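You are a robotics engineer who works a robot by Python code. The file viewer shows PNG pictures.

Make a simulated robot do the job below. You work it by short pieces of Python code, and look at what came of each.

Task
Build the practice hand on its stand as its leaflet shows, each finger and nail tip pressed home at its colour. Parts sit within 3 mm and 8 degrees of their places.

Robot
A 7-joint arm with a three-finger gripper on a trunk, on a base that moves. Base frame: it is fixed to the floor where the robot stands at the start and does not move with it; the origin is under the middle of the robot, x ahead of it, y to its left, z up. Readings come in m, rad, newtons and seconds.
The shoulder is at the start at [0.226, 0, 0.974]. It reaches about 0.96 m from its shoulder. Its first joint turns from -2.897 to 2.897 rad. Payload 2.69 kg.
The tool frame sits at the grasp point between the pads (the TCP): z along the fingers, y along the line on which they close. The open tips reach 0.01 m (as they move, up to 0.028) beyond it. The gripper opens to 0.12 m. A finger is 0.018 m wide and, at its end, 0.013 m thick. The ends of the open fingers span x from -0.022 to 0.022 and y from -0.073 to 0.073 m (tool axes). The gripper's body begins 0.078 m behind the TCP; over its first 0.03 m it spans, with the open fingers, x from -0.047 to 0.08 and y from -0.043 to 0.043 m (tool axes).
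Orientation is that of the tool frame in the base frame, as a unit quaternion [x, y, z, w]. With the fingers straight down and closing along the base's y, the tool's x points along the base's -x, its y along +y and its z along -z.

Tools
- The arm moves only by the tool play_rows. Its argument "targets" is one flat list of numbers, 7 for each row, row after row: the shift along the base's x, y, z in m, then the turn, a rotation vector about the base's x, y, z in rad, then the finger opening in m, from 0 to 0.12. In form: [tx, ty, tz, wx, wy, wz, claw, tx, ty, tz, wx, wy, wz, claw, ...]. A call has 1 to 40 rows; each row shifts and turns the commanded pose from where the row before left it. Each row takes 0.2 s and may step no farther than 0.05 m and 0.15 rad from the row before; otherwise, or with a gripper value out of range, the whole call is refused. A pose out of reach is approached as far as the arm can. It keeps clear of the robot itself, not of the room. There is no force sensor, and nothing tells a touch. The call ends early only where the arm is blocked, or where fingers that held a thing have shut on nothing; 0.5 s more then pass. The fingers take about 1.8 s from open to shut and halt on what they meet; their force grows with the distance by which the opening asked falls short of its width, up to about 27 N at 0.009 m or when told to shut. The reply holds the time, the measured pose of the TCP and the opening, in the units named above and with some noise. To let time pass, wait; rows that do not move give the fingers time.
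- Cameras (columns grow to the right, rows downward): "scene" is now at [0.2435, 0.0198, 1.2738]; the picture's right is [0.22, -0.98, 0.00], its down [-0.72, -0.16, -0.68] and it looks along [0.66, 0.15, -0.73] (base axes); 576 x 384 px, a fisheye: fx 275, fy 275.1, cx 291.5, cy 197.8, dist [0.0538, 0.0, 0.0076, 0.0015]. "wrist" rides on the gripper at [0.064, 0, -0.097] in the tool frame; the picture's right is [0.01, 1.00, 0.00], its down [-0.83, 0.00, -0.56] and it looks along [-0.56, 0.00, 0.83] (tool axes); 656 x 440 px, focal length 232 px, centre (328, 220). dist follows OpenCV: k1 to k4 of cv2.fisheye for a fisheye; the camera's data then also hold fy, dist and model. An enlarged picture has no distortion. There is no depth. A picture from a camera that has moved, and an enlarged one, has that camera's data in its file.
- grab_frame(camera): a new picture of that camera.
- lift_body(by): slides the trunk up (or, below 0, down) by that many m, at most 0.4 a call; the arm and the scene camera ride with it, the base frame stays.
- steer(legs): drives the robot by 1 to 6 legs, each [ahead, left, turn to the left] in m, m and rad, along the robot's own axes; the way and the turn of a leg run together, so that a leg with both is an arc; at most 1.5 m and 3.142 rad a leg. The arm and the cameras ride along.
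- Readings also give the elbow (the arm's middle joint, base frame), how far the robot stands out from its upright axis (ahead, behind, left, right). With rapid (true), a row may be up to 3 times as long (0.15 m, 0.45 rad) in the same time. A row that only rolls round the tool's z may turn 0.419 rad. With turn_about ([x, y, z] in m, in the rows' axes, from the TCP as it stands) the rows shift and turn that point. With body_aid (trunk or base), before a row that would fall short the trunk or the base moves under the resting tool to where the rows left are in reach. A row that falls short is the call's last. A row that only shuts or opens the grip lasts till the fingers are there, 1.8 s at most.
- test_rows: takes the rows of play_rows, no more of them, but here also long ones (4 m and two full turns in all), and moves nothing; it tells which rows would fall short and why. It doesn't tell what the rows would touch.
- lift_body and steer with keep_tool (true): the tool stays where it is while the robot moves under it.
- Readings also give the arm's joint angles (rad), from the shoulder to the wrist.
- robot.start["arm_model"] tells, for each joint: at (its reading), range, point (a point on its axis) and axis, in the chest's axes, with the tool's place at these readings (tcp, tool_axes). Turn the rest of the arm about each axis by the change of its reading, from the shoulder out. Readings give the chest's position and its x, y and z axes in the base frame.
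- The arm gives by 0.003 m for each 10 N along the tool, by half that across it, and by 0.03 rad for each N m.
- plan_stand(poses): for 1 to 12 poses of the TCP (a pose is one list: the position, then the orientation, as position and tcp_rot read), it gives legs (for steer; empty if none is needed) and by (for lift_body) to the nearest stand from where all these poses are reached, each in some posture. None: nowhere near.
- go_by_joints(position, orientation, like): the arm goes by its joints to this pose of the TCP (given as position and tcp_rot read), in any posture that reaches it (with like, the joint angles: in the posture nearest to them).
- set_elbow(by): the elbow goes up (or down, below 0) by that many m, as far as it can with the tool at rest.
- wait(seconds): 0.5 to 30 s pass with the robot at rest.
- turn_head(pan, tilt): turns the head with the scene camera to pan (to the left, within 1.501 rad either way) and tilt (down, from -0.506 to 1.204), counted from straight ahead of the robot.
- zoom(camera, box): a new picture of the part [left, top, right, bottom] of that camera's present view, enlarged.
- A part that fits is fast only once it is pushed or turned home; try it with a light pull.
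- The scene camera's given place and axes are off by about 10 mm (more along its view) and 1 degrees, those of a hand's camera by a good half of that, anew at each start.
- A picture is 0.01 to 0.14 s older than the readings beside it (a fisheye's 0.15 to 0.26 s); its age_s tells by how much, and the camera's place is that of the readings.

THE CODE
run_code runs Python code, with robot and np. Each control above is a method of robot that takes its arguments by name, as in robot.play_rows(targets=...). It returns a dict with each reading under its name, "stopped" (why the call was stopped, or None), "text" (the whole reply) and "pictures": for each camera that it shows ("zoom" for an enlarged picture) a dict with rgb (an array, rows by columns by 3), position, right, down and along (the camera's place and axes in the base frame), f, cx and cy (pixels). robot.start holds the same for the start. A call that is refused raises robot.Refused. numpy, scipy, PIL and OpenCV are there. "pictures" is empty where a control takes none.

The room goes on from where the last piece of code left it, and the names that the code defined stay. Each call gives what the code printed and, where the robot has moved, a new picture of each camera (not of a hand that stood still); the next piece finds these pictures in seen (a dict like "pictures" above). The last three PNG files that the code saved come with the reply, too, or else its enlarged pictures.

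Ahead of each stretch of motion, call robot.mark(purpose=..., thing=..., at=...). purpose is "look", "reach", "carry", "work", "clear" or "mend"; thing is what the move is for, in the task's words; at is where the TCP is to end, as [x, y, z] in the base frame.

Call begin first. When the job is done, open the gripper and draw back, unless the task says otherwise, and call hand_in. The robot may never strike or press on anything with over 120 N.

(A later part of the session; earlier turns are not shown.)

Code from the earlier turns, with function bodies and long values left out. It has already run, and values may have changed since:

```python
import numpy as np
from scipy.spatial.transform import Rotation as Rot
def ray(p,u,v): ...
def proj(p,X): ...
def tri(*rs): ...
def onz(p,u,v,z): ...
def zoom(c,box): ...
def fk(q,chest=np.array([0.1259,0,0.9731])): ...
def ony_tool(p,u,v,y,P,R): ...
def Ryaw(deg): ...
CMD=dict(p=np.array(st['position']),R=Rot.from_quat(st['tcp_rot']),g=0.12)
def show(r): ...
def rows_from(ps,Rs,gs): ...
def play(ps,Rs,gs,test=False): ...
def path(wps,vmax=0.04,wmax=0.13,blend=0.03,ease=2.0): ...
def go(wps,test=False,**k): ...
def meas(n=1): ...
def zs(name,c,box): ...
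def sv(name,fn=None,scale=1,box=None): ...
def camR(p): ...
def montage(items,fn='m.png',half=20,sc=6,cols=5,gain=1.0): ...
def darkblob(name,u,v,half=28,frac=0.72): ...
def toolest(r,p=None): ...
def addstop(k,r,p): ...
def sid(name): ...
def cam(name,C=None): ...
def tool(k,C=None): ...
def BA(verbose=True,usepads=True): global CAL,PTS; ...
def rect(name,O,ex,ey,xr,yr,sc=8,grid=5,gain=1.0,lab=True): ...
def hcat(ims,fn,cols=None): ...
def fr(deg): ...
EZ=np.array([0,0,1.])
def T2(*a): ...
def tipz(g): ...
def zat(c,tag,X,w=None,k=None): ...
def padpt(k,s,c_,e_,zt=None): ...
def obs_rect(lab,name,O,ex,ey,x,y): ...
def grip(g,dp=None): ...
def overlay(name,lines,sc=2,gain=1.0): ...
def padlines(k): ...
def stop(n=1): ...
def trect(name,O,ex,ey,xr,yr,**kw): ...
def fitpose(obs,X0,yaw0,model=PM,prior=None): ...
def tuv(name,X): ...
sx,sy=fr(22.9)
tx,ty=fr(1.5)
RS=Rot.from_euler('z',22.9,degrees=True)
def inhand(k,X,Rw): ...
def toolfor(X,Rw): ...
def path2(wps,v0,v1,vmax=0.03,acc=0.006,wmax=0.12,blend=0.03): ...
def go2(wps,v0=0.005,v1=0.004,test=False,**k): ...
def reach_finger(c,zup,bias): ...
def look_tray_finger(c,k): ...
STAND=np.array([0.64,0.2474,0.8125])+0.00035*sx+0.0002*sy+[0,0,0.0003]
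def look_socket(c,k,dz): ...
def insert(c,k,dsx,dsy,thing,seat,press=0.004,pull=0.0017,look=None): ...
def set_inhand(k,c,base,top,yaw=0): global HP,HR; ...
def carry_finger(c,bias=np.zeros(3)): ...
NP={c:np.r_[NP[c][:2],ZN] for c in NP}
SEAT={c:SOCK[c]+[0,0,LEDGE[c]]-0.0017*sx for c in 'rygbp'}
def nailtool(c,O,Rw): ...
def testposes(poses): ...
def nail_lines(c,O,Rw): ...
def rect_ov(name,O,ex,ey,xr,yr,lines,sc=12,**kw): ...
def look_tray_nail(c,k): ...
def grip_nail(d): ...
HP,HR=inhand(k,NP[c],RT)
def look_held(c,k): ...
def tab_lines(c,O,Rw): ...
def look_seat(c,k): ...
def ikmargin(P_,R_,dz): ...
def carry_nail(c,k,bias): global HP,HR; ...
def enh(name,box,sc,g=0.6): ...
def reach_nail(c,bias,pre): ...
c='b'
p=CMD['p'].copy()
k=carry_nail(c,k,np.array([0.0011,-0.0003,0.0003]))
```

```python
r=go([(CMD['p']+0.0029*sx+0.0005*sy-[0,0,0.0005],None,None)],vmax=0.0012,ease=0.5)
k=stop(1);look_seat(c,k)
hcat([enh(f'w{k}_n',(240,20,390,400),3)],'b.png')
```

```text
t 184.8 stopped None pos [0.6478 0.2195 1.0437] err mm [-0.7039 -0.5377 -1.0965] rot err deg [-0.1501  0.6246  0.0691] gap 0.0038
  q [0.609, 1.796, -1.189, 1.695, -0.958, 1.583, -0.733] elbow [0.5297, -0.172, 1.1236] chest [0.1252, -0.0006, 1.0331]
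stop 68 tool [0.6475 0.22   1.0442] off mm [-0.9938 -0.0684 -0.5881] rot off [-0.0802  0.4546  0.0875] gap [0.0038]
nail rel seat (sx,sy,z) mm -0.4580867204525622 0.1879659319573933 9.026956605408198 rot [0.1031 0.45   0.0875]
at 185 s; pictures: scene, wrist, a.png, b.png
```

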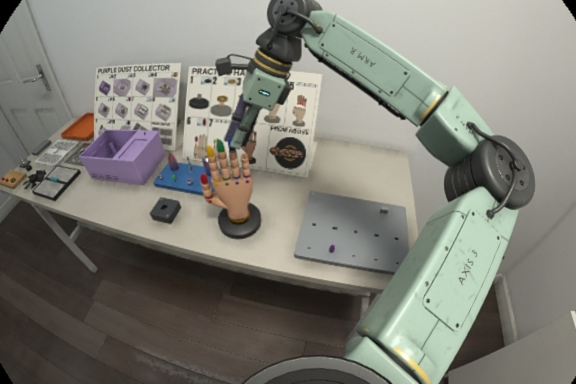

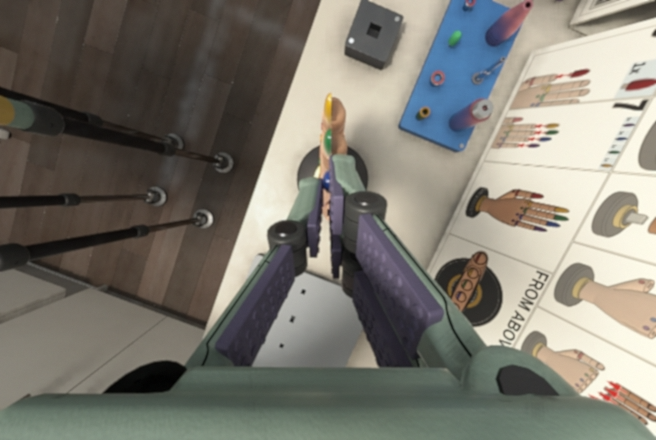

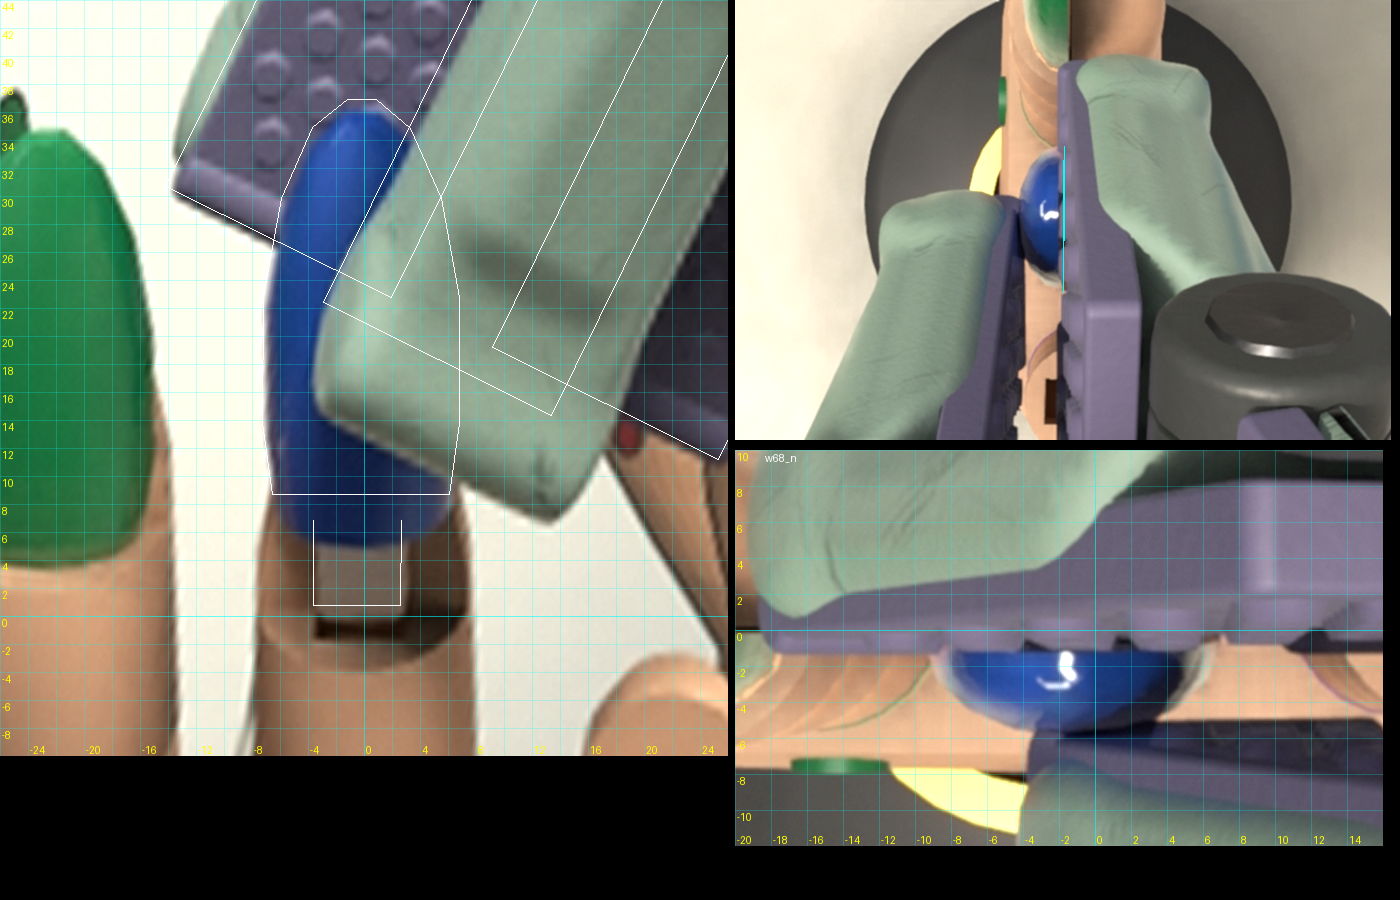

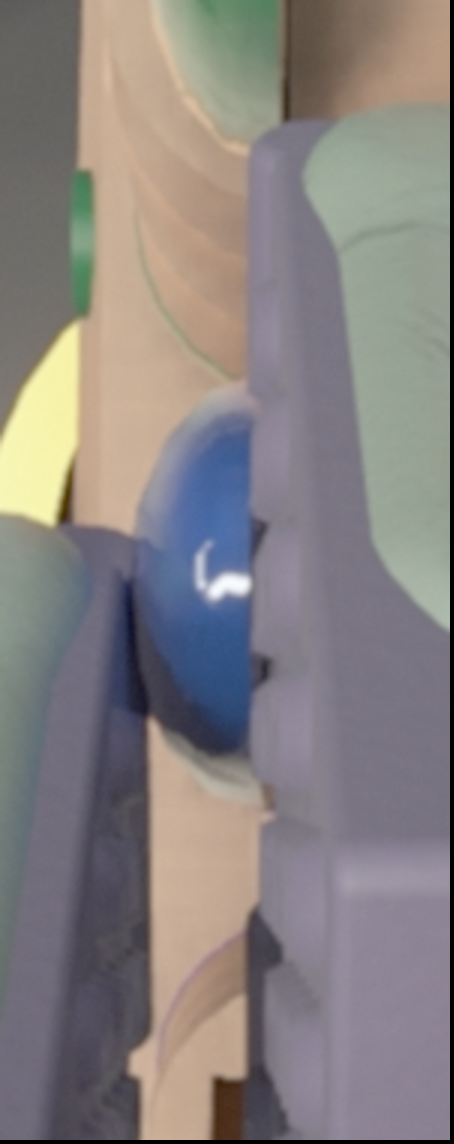

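```python
k=insert(c,k,0.3,0.0,'blue nail tip',SEAT[c],press=0.0035,pull=0.0021);look_seat(c,k)
```

```text
t 186.5 stopped None pos [0.6487 0.2212 1.0345] err mm [-0.0802  1.0456  2.2304] rot err deg [0.3983 0.3946 0.0684] gap 0.0038
  q [0.614, 1.78, -1.197, 1.71, -0.97, 1.567, -0.735] elbow [0.5289, -0.1764, 1.1184] chest [0.1248, -0.0008, 1.0332]
stop 69 tool [0.6483 0.2208 1.0351] off mm [-0.4742  0.6178  2.8136] rot off [0.3392 0.4562 0.1228] gap [0.0038]
pressed: height over seat mm 0.02693586552404703
t 187.7 stopped None pos [0.6489 0.2214 1.0346] err mm [ 0.1198  1.2456 -3.1713] rot err deg [0.0433 0.4651 0.1806] gap 0.0038
  q [0.611, 1.784, -1.199, 1.705, -0.969, 1.573, -0.735] elbow [0.5321, -0.1741, 1.1204] chest [0.1261, 0.0004, 1.032]
stop 70 tool [0.6486 0.2212 1.0353] off mm [-0.1545  1.0438 -2.4276] rot off [-0.1029  0.4497  0.1516] gap [0.0038]
pulled: height over seat mm 0.15510176539479392
nail rel seat (sx,sy,z) mm 1.025454537947647 0.8737235761240413 0.15510176539479392 rot [0.0802 0.4543 0.1516]
at 188 s; pictures: scene, wrist, b.png, a.png
```

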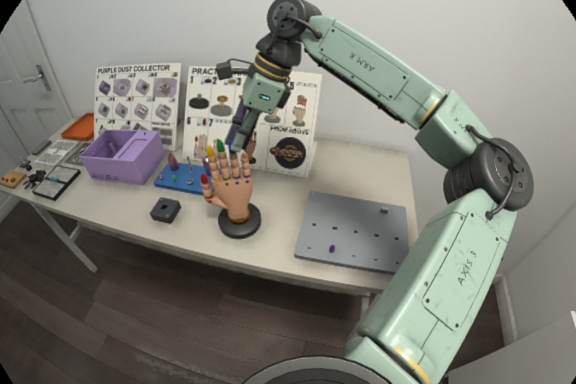

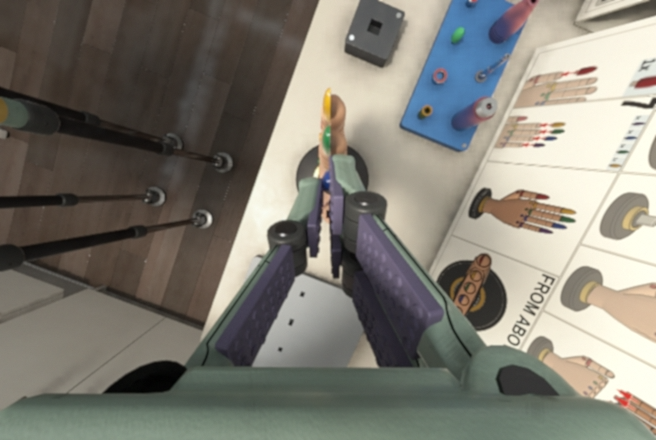

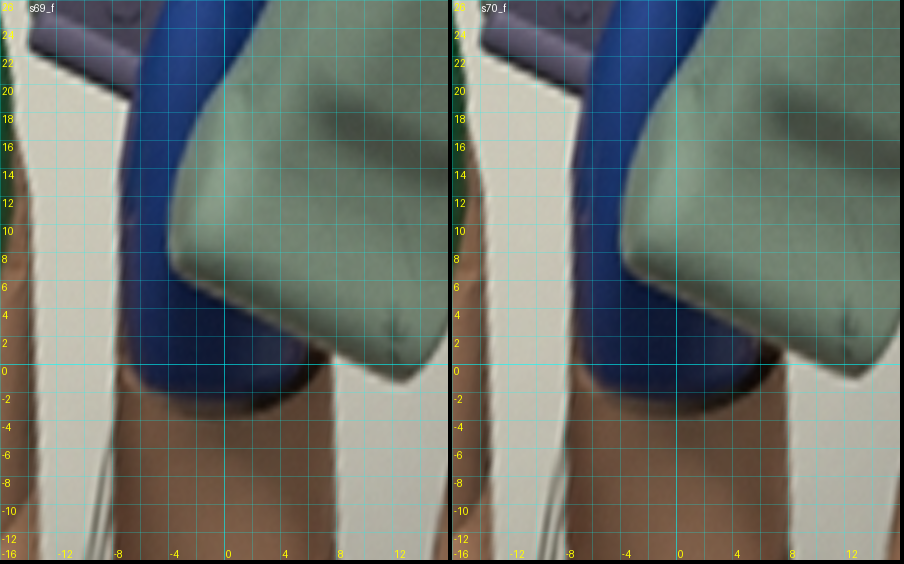

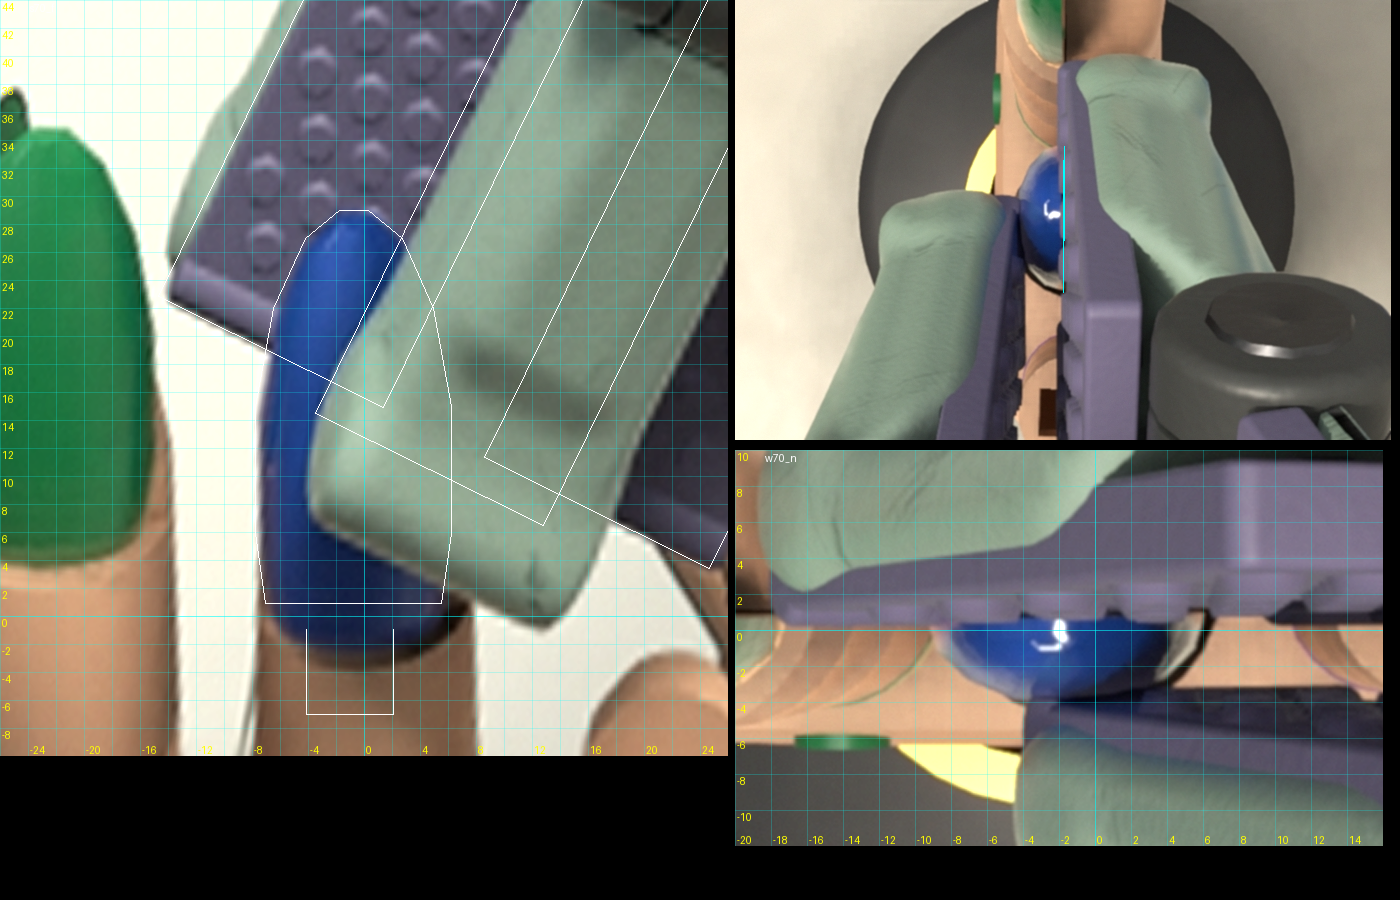

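```python
robot.mark(purpose='clear',thing='blue nail tip',at=list(CMD['p']))
r=grip(0.018)
c='p';p=CMD['p'].copy()
k=reach_nail(c,np.array([0.0008,-0.0003,0.003]),[(p+[0,0,0.04]-0.02*sy,None,None),(p+[0,0,0.035]-0.08*sy-0.02*sx,None,None)])
zat('scene','hand',STAND+[0,0.01,0.15],80);sv(f's{k}_hand')
```

```text
t 189.0 stopped None pos [0.648  0.2211 1.037 ] err mm [-0.7802  0.9456 -0.7713] rot err deg [-0.0176 -0.0303  0.0806] gap 0.018
  q [0.613, 1.785, -1.197, 1.707, -0.972, 1.569, -0.737] elbow [0.5308, -0.1755, 1.1232] chest [0.1264, -0.0005, 1.033]
17 rows; every row is in reach
t 192.7 stopped None pos [ 0.5975 -0.0099  0.8323] err mm [-1.6401  0.4452 -1.78  ] rot err deg [0.1668 0.0966 0.19  ] gap 0.018
  q [1.382, 1.393, -1.449, 2.185, -1.306, 1.443, -0.801] elbow [0.3259, -0.3403, 0.9749] chest [0.1264, -0.0005, 1.0325]
stop 71 tool [ 0.5983 -0.0102  0.8328] off mm [-0.8878  0.0972 -1.2436] rot off [0.0141 0.045  0.1271] gap [0.018]
tip rel wanted (tx,ty,z) mm -0.13897374575629273 -0.19410144824182585 1.7596519666652175
at 193 s; pictures: scene, wrist, a.png, s71_hand.png
```

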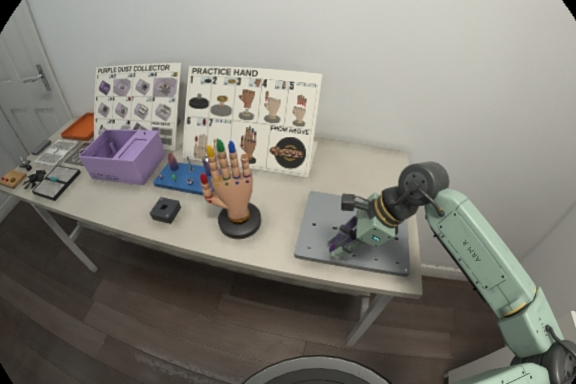

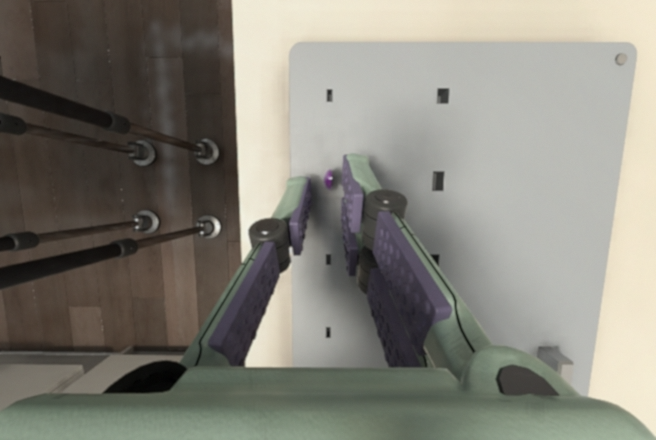

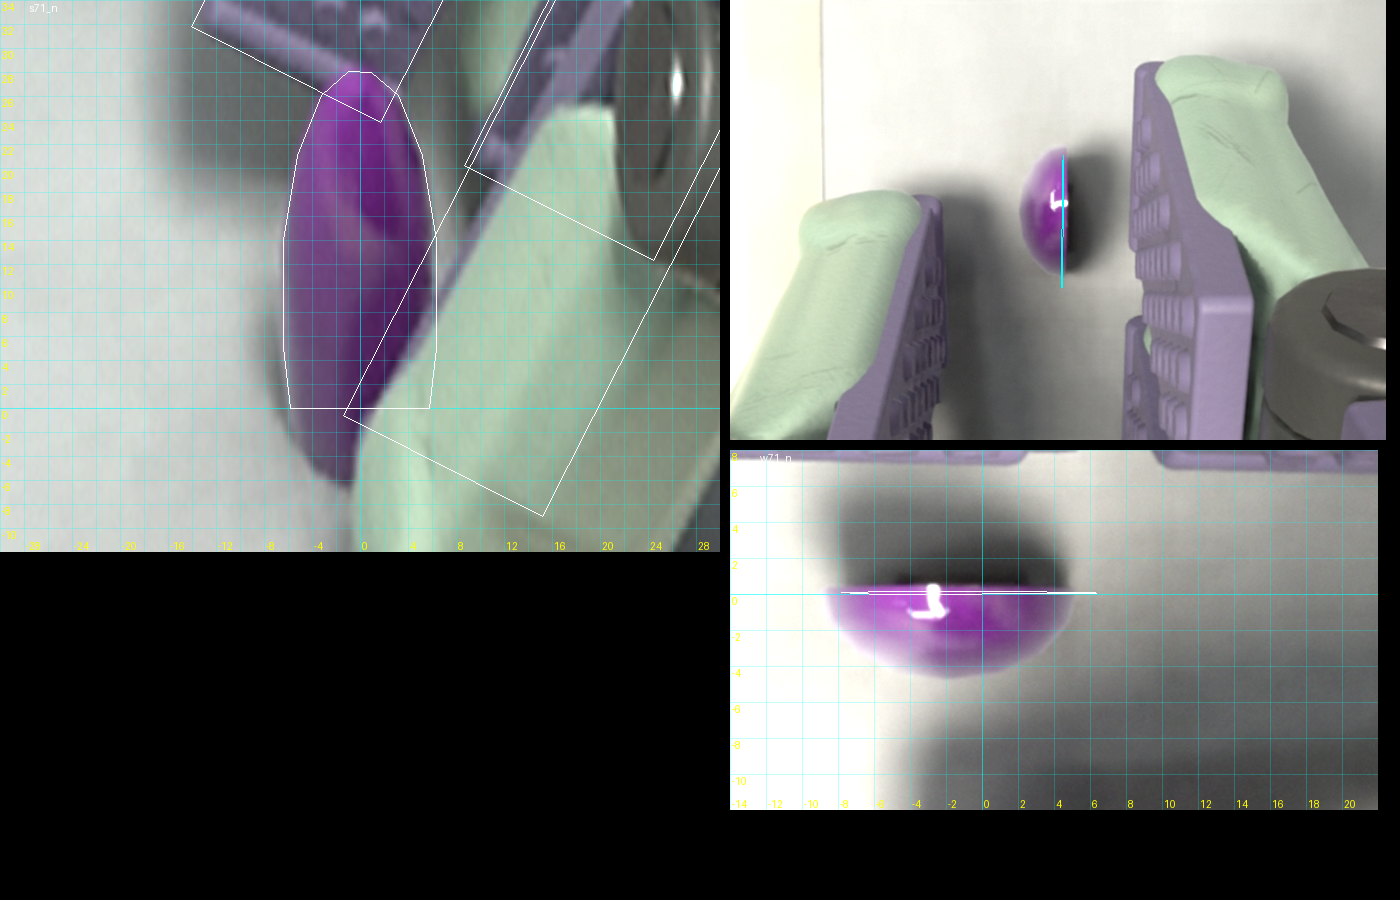

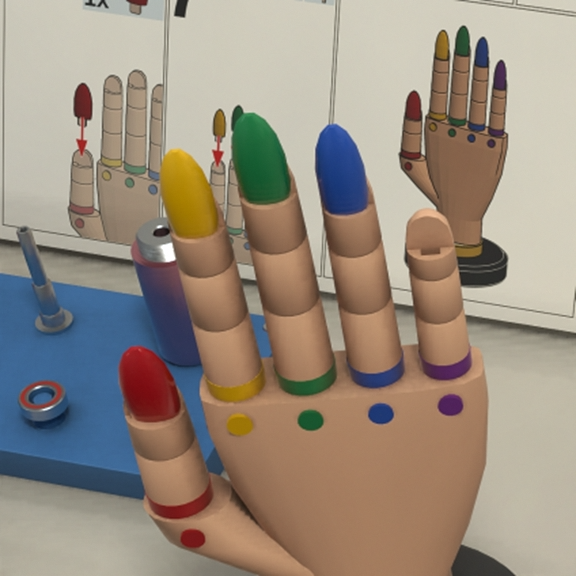

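```python
r=grip_nail((0.9,1.2,-2.1))
k=stop(1);look_tray_nail(c,k)
```

```text
t 194.1 stopped None pos [ 0.5987 -0.009   0.8299] err mm [-1.3084  0.122  -2.08  ] rot err deg [0.0698 0.0355 0.0914] gap 0.0046
  q [1.381, 1.391, -1.454, 2.187, -1.311, 1.44, -0.799] elbow [0.33, -0.3432, 0.9703] chest [0.1263, -0.0005, 1.0325]
stop 72 tool [ 0.5986 -0.0096  0.8304] off mm [-1.4543 -0.4394 -1.5865] rot off [0.0502 0.0857 0.1104] gap [0.0046]
tip rel wanted (tx,ty,z) mm 0.16752354305932607 0.4999249546466249 -0.6752319781839246
at 195 s; pictures: scene, wrist, a.png
```

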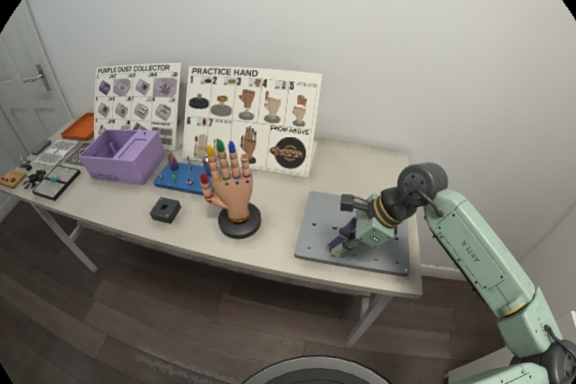

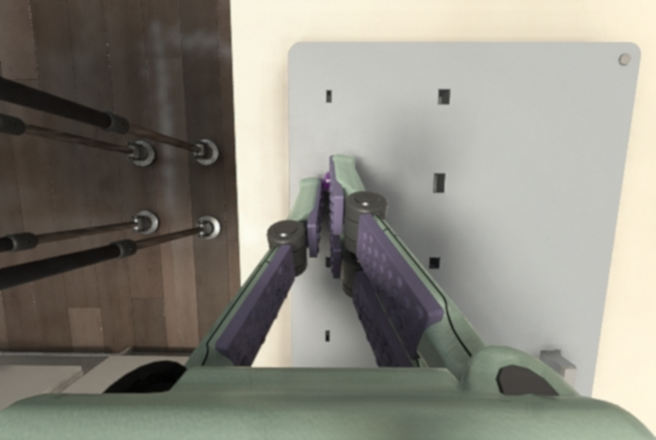

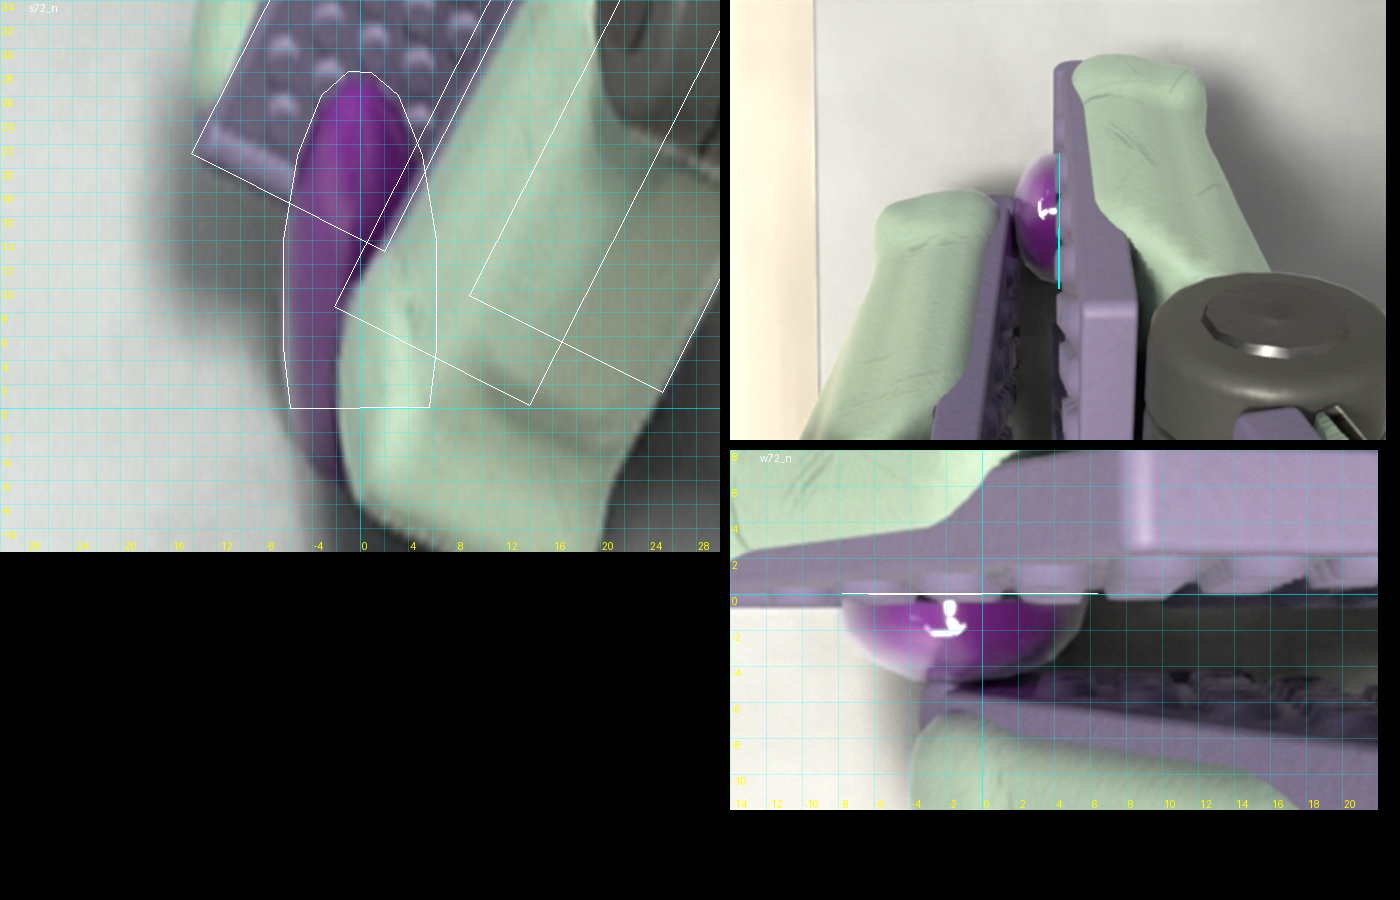

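```python
NP['p']=NP['p']+0.0003*ty
k=carry_nail(c,k,np.array([0.0014,-0.0003,0.0003]))
hcat([enh(f'w{k}_n',(240,0,390,400),3)],'b.png')
```

```text
[ 0.1047  2.3598 39.4544]
19 rows; every row is in reach
t 198.8 stopped None pos [0.654  0.1993 1.0246] err mm [-1.1374  1.5887 -1.3935] rot err deg [0.1554 0.0957 0.0938] gap 0.0046
  q [0.66, 1.738, -1.19, 1.724, -0.988, 1.583, -0.771] elbow [0.5248, -0.1909, 1.1027] chest [0.1264, -0.0005, 1.0325]
stop 73 tool [0.6546 0.1993 1.0247] off mm [-0.5577  1.5569 -1.2602] rot off [0.099  0.0441 0.0604] gap [0.0046]
nail rel seat (sx,sy,z) mm -1.755322646038707 0.8987328488331114 8.873898981854534 rot [0.1084 0.0021 0.0604]
at 199 s; pictures: scene, wrist, a.png, b.png
```

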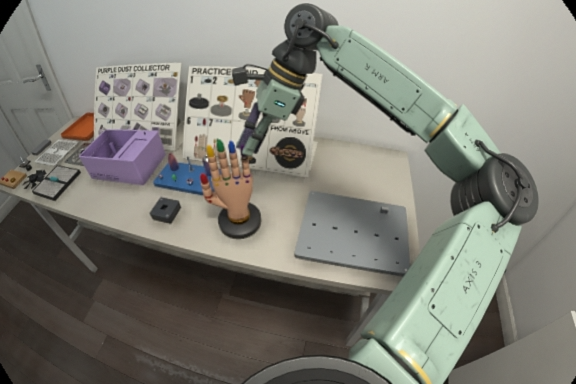

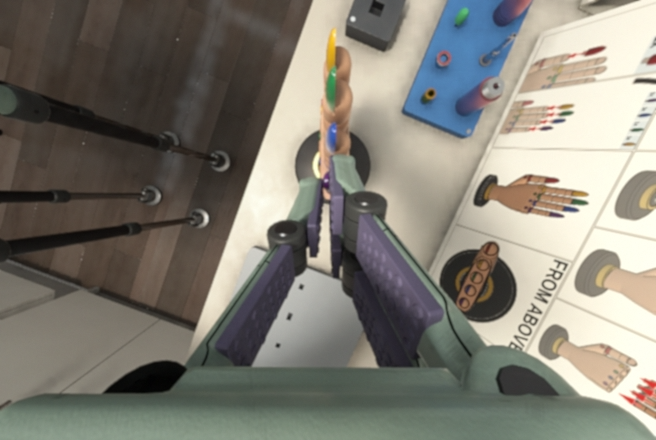

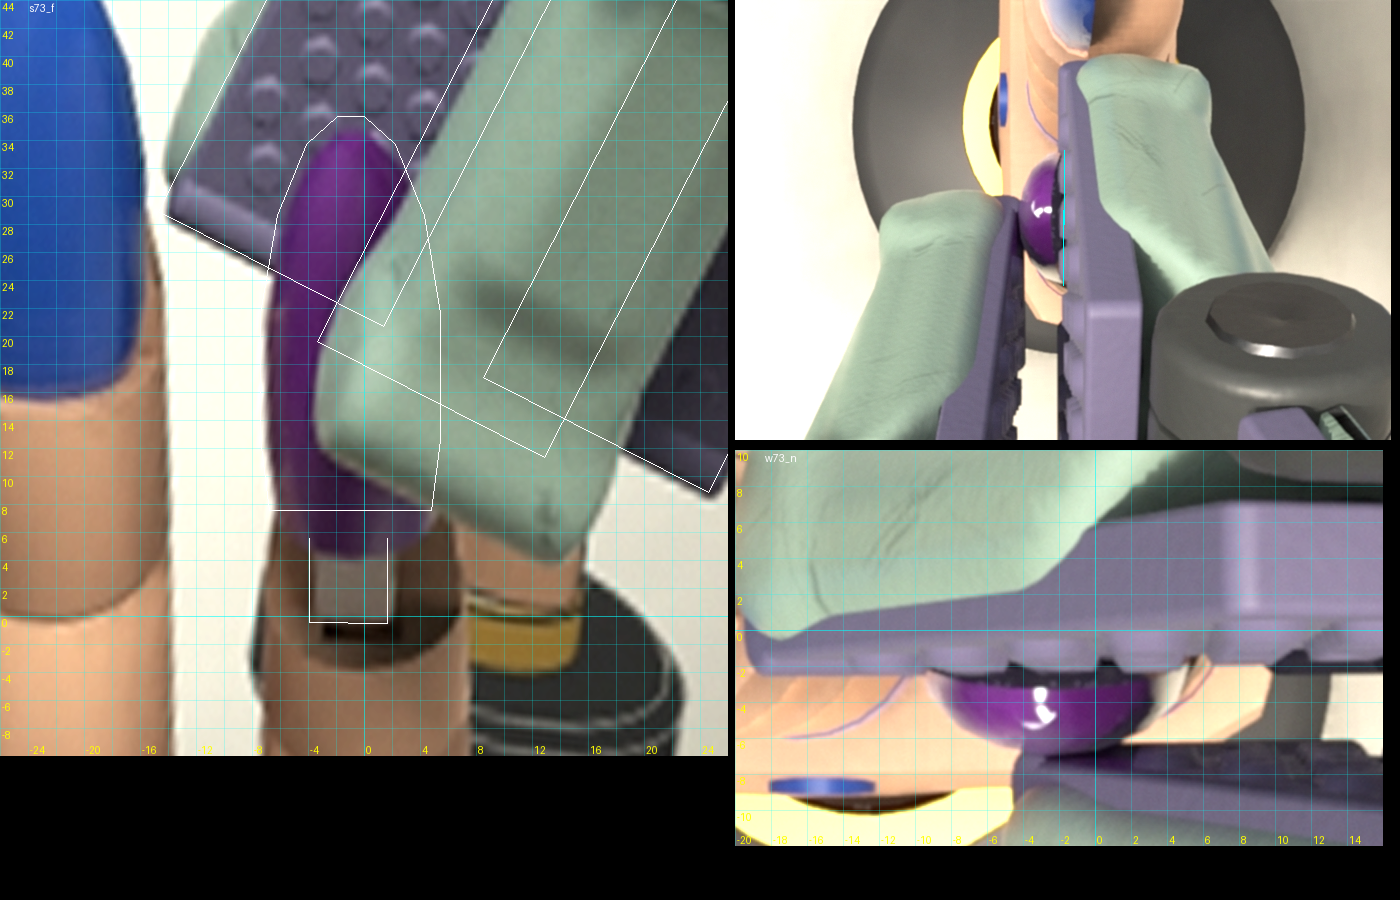

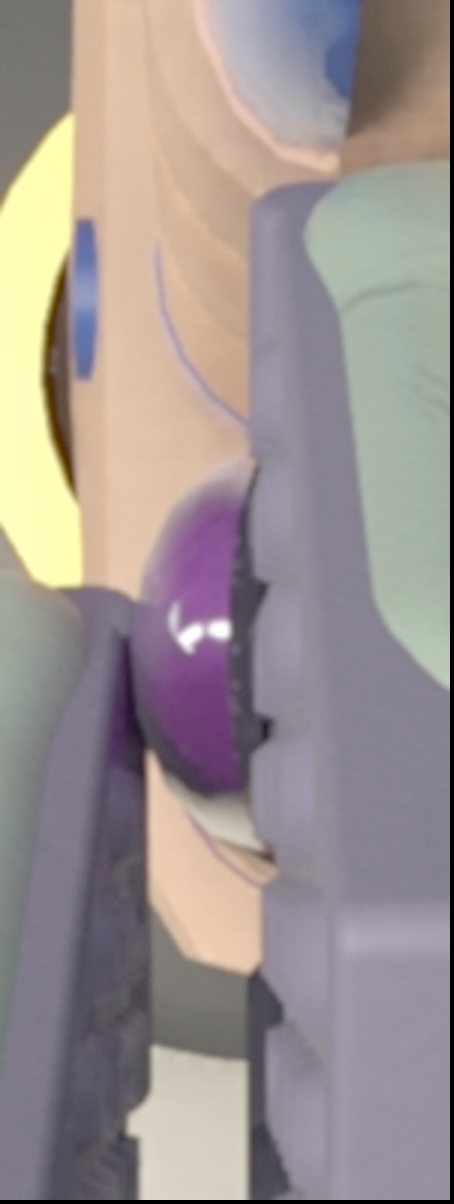

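```python
r=go([(CMD['p']+0.0022*sx-0.0005*sy-[0,0,0.0005],None,None)],vmax=0.0012,ease=0.5)
k=stop(1);look_seat(c,k)
hcat([enh(f'w{k}_n',(240,0,390,400),3)],'b.png')
```

```text
t 200.2 stopped None pos [0.656  0.1993 1.0248] err mm [-1.3586  1.1932 -0.6935] rot err deg [0.2317 0.2111 0.0471] gap 0.0046
  q [0.658, 1.737, -1.192, 1.717, -0.988, 1.585, -0.777] elbow [0.5242, -0.1895, 1.1037] chest [0.1262, -0.0006, 1.0325]
stop 74 tool [0.6565 0.1988 1.0249] off mm [-0.8961  0.6496 -0.5698] rot off [0.0994 0.211  0.123 ] gap [0.0046]
nail rel seat (sx,sy,z) mm -0.3338537490135791 -0.2631531386851149 9.079212762592492 rot [0.1736 0.1557 0.123 ]
at 201 s; pictures: scene, wrist, a.png, b.png
```

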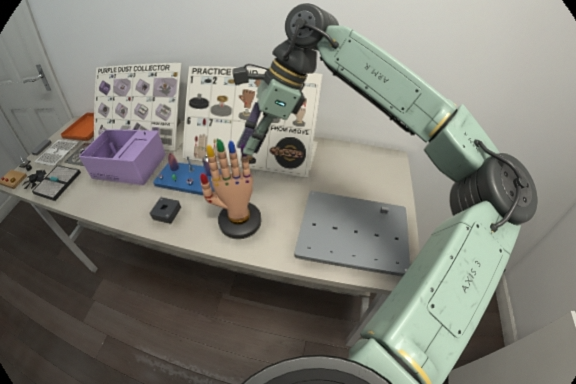

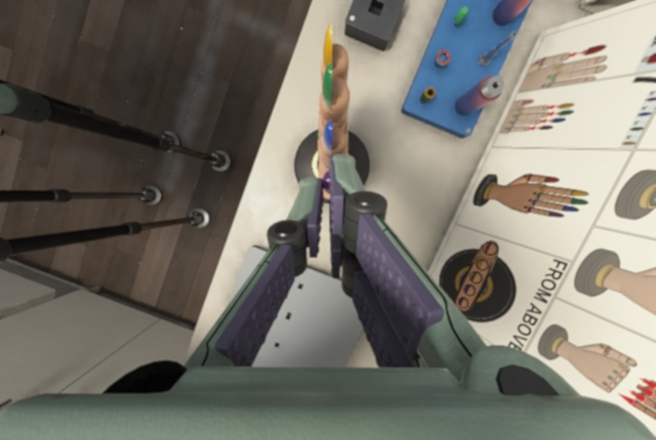

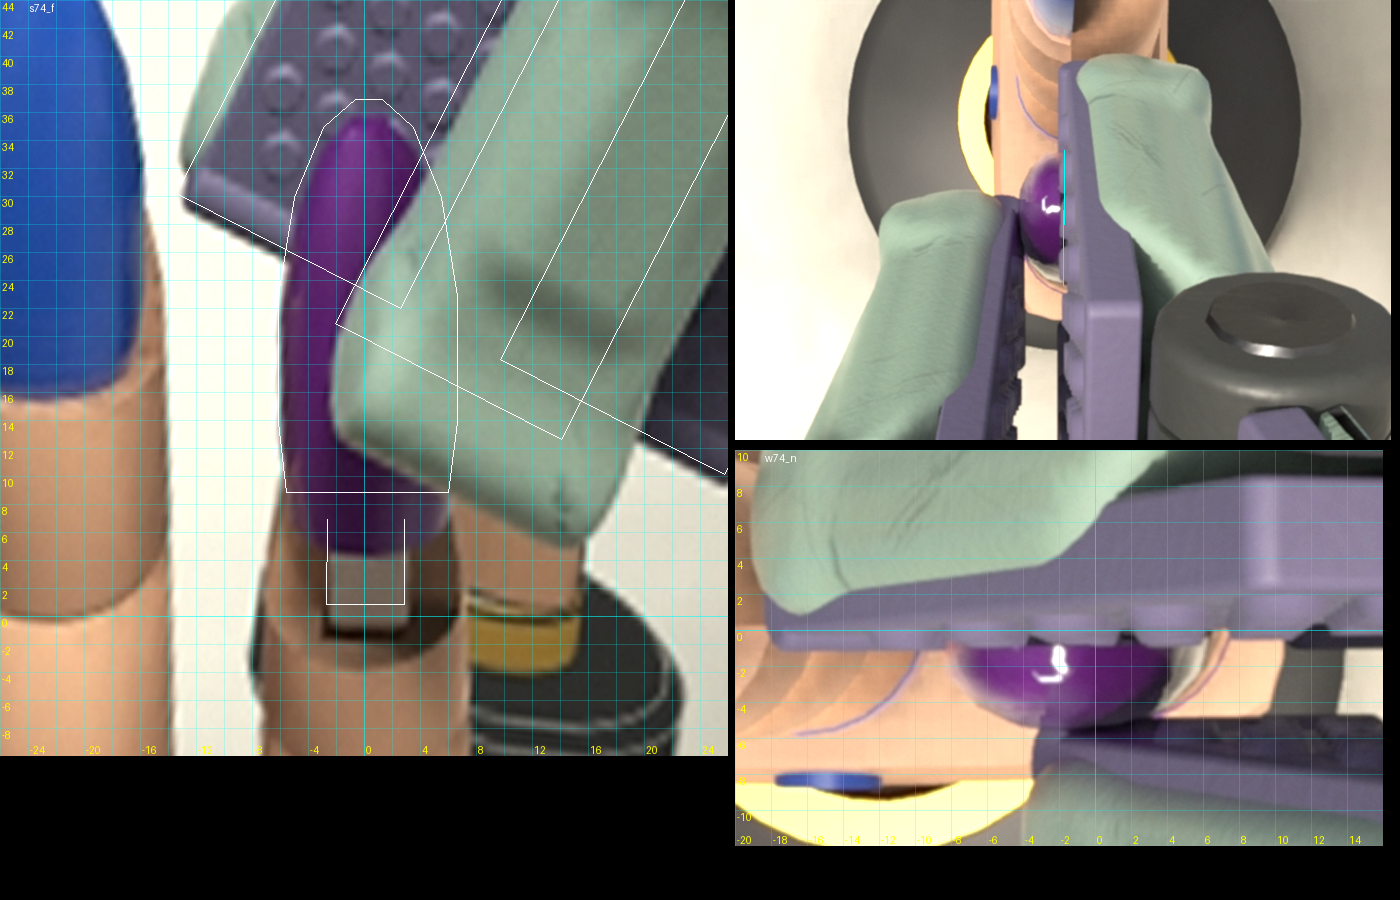

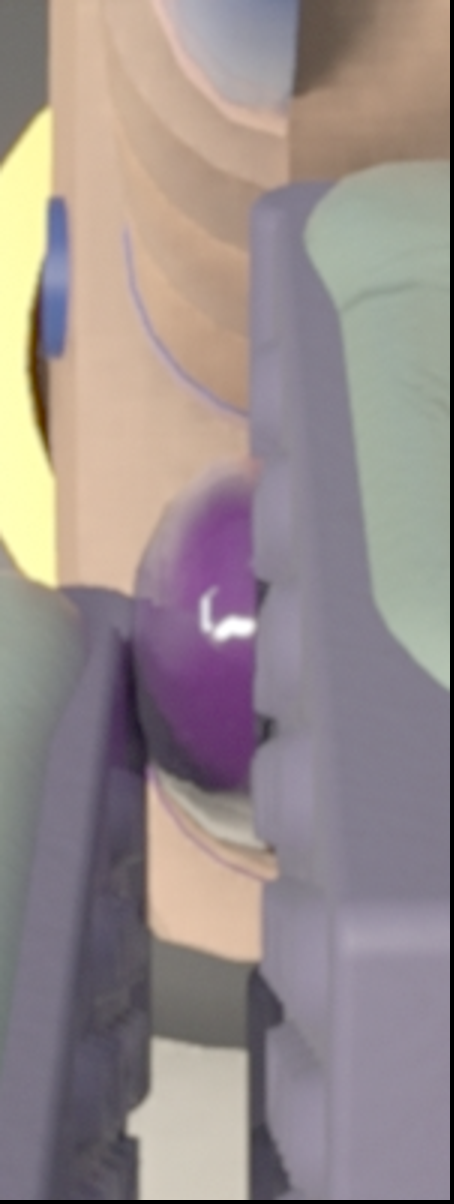

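```python
def insert2(c,k,dsx,dsy,thing,seat,press,pull):
    P,R=tool(k);h=(P+R.apply(HP)-seat)[2];zoff=P[2]-CMD['p'][2]
    p=CMD['p']+dsx/1000*sx+dsy/1000*sy
    robot.mark(purpose='work',thing=thing,at=list(p-[0,0,h]))
    zs_=[0.0005,0.0025,0.0055,0.009,h+press]
    play([p-[0,0,z] for z in zs_],[CMD['R']]*5,[0.0]*5)
    k1=stop(1);P,R=tool(k1);h1=(P+R.apply(HP)-seat)[2];print('pressed: height over seat mm',h1*1000)
    zat('scene','f',seat+[0,0,0.02],64)
    if h1>0.0016:
        print('NOT SEATED');return k1
    go([([p[0],p[1],P[2]-zoff+pull],None,None)],vmax=0.004,ease=1)
    k2=stop(1);P,R=tool(k2);print('pulled: height over seat mm',(P+R.apply(HP)-seat)[2]*1000)
    zat('scene','f',seat+[0,0,0.02],64)
    hcat([rect(f's{j}_f',seat,-sy,EZ,(-16,16),(-10,32),sc=16,grid=2,gain=1.5) for j in [k1,k2]],'b.png')
    return k2
k=insert2(c,k,0.5,0.2,'purple nail tip',SEAT[c],0.0032,0.0021);look_seat(c,k)
```

```text
t 201.8 stopped None pos [0.6569 0.1977 1.0163] err mm [-0.8414 -0.7856  3.0858] rot err deg [0.563  0.2591 0.1246] gap 0.0046
  q [0.663, 1.721, -1.201, 1.728, -0.998, 1.573, -0.782] elbow [0.5257, -0.1939, 1.0977] chest [0.1258, -0.0004, 1.0333]
stop 75 tool [0.6566 0.1979 1.0168] off mm [-1.1442 -0.5682  3.5725] rot off [0.5565 0.1596 0.139 ] gap [0.0046]
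pressed: height over seat mm 1.078748230285087
t 203.1 stopped None pos [0.6571 0.198  1.0165] err mm [-0.6414 -0.4856 -2.9566] rot err deg [0.0625 0.1572 0.1162] gap 0.0046
  q [0.66, 1.726, -1.201, 1.724, -0.997, 1.58, -0.78] elbow [0.5255, -0.1897, 1.1] chest [0.1263, -0.0001, 1.0329]
stop 76 tool [0.6568 0.1983 1.0172] off mm [-0.9329 -0.1709 -2.2116] rot off [0.0108 0.2218 0.1419] gap [0.0046]
pulled: height over seat mm 1.3744272664063528
nail rel seat (sx,sy,z) mm -0.22027831938095677 -0.8512959975080979 1.3744272664063528 rot [0.0963 0.2002 0.1419]
at 204 s; pictures: scene, wrist, b.png, a.png
```

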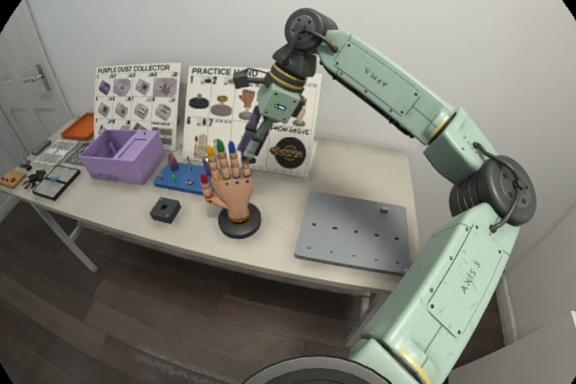

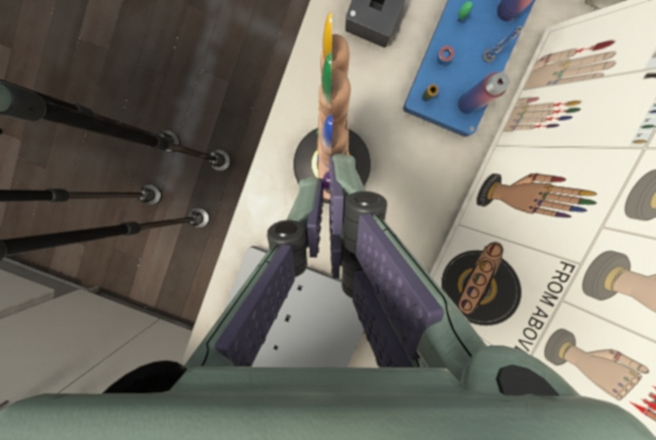

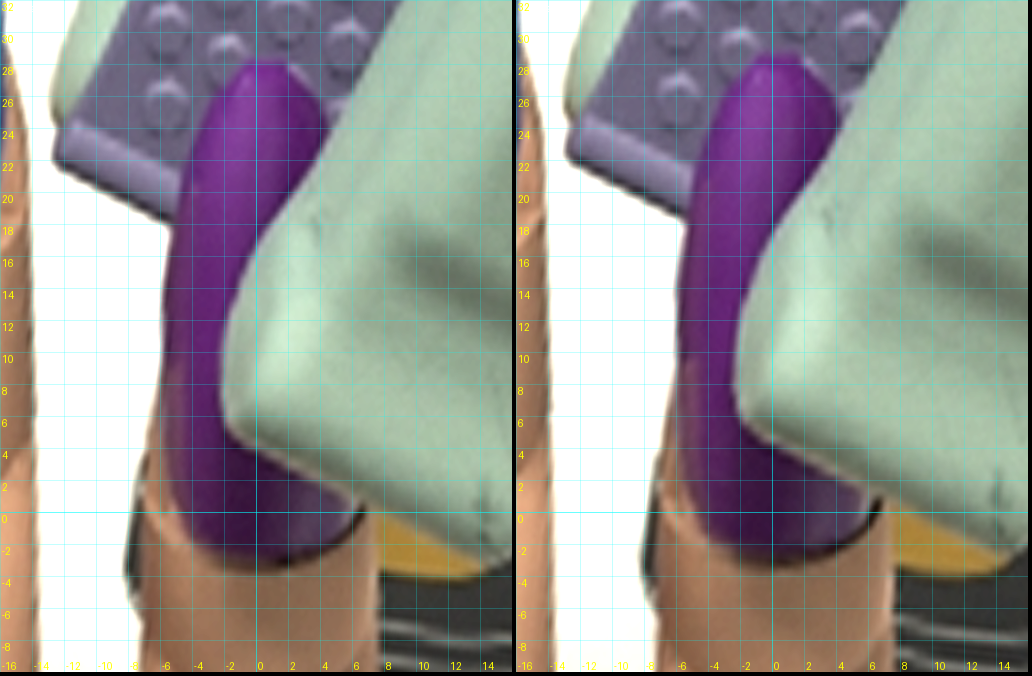

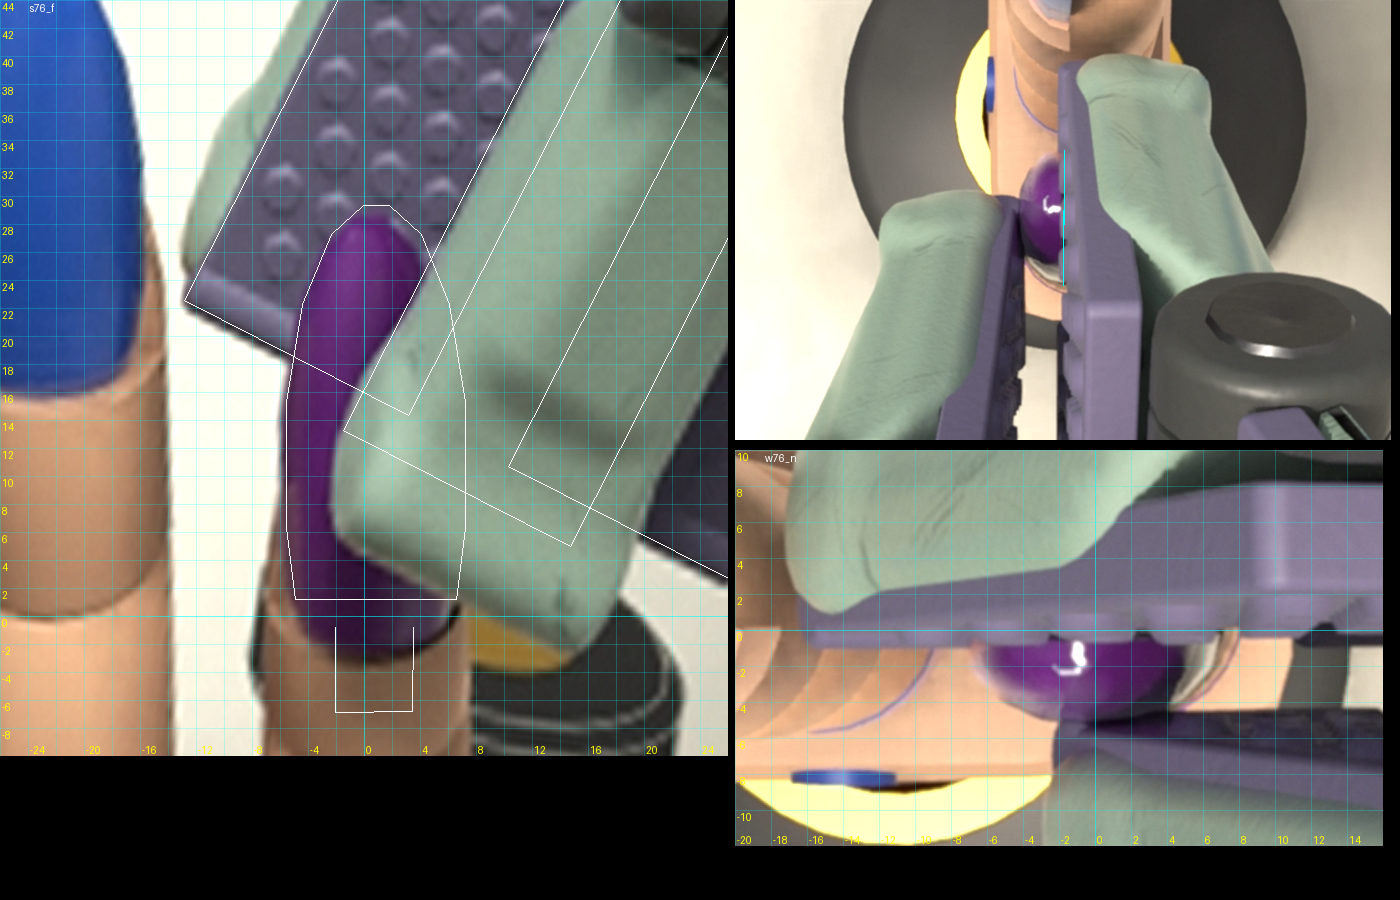

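```python
p=CMD['p'].copy();end=np.array([0.64,0.04,1.07])
robot.mark(purpose='clear',thing='purple nail tip',at=list(end))
r=grip(0.018)
r=go2([(p+[0,0,0.04]-0.025*sy,None,None),(p+[0,0,0.052]-0.06*sy,None,None),(end,Rot.from_euler('z',15,degrees=True)*Rot.from_euler('x',20,degrees=True)*Ryaw(-90),0.09)],v0=0.008,v1=0.008,acc=0.007)
k=stop(1)
zat('scene','hand',STAND+[0,0.005,0.17],70);zat('scene','base',STAND+[0,0.0,0.03],64);zat('scene','all',STAND+[0,0.005,0.11],120)
hcat([rect_ov(f's{k}_hand',SEAT[j]+[0,0,0.0004],-sy,EZ,(-11,11),(-8,32),nail_lines(j,SEAT[j]+[0,0,0.0004],RS),sc=12,grid=2,gain=1.2) for j in 'rygbp'],'a.png')
sv(f's{k}_all',scale=1.6)
hcat([rect(n,STAND,-sy,EZ,(-60,60),(-60,30),sc=5,gain=1.3) for n in ['s16_peg',f's{k}_base']],'b.png')
```

```text
t 204.4 stopped None pos [0.6575 0.1998 1.0183] err mm [-0.2414  1.3144 -1.1566] rot err deg [0.0625 0.1572 0.1162] gap 0.0181
  q [0.656, 1.73, -1.201, 1.719, -0.997, 1.581, -0.78] elbow [0.5266, -0.1908, 1.0974] chest [0.1264, 0.0006, 1.0313]
t 206.8 stopped None pos [0.6395 0.0406 1.0694] err mm [-0.5  0.6 -0.6] rot err deg [ 0.325   0.3858 -0.0862] gap 0.0895
  q [0.997, 1.792, -1.061, 1.782, -0.93, 1.775, -0.819] elbow [0.4401, -0.2766, 1.1304] chest [0.1264, 0.0006, 1.0314]
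stop 77 tool [0.6401 0.0403 1.0695] off mm [ 0.1375  0.2695 -0.5494] rot off [ 0.2395  0.3651 -0.0048] gap [0.0895]
at 207 s; pictures: scene, wrist, a.png, s77_all.png, b.png
```

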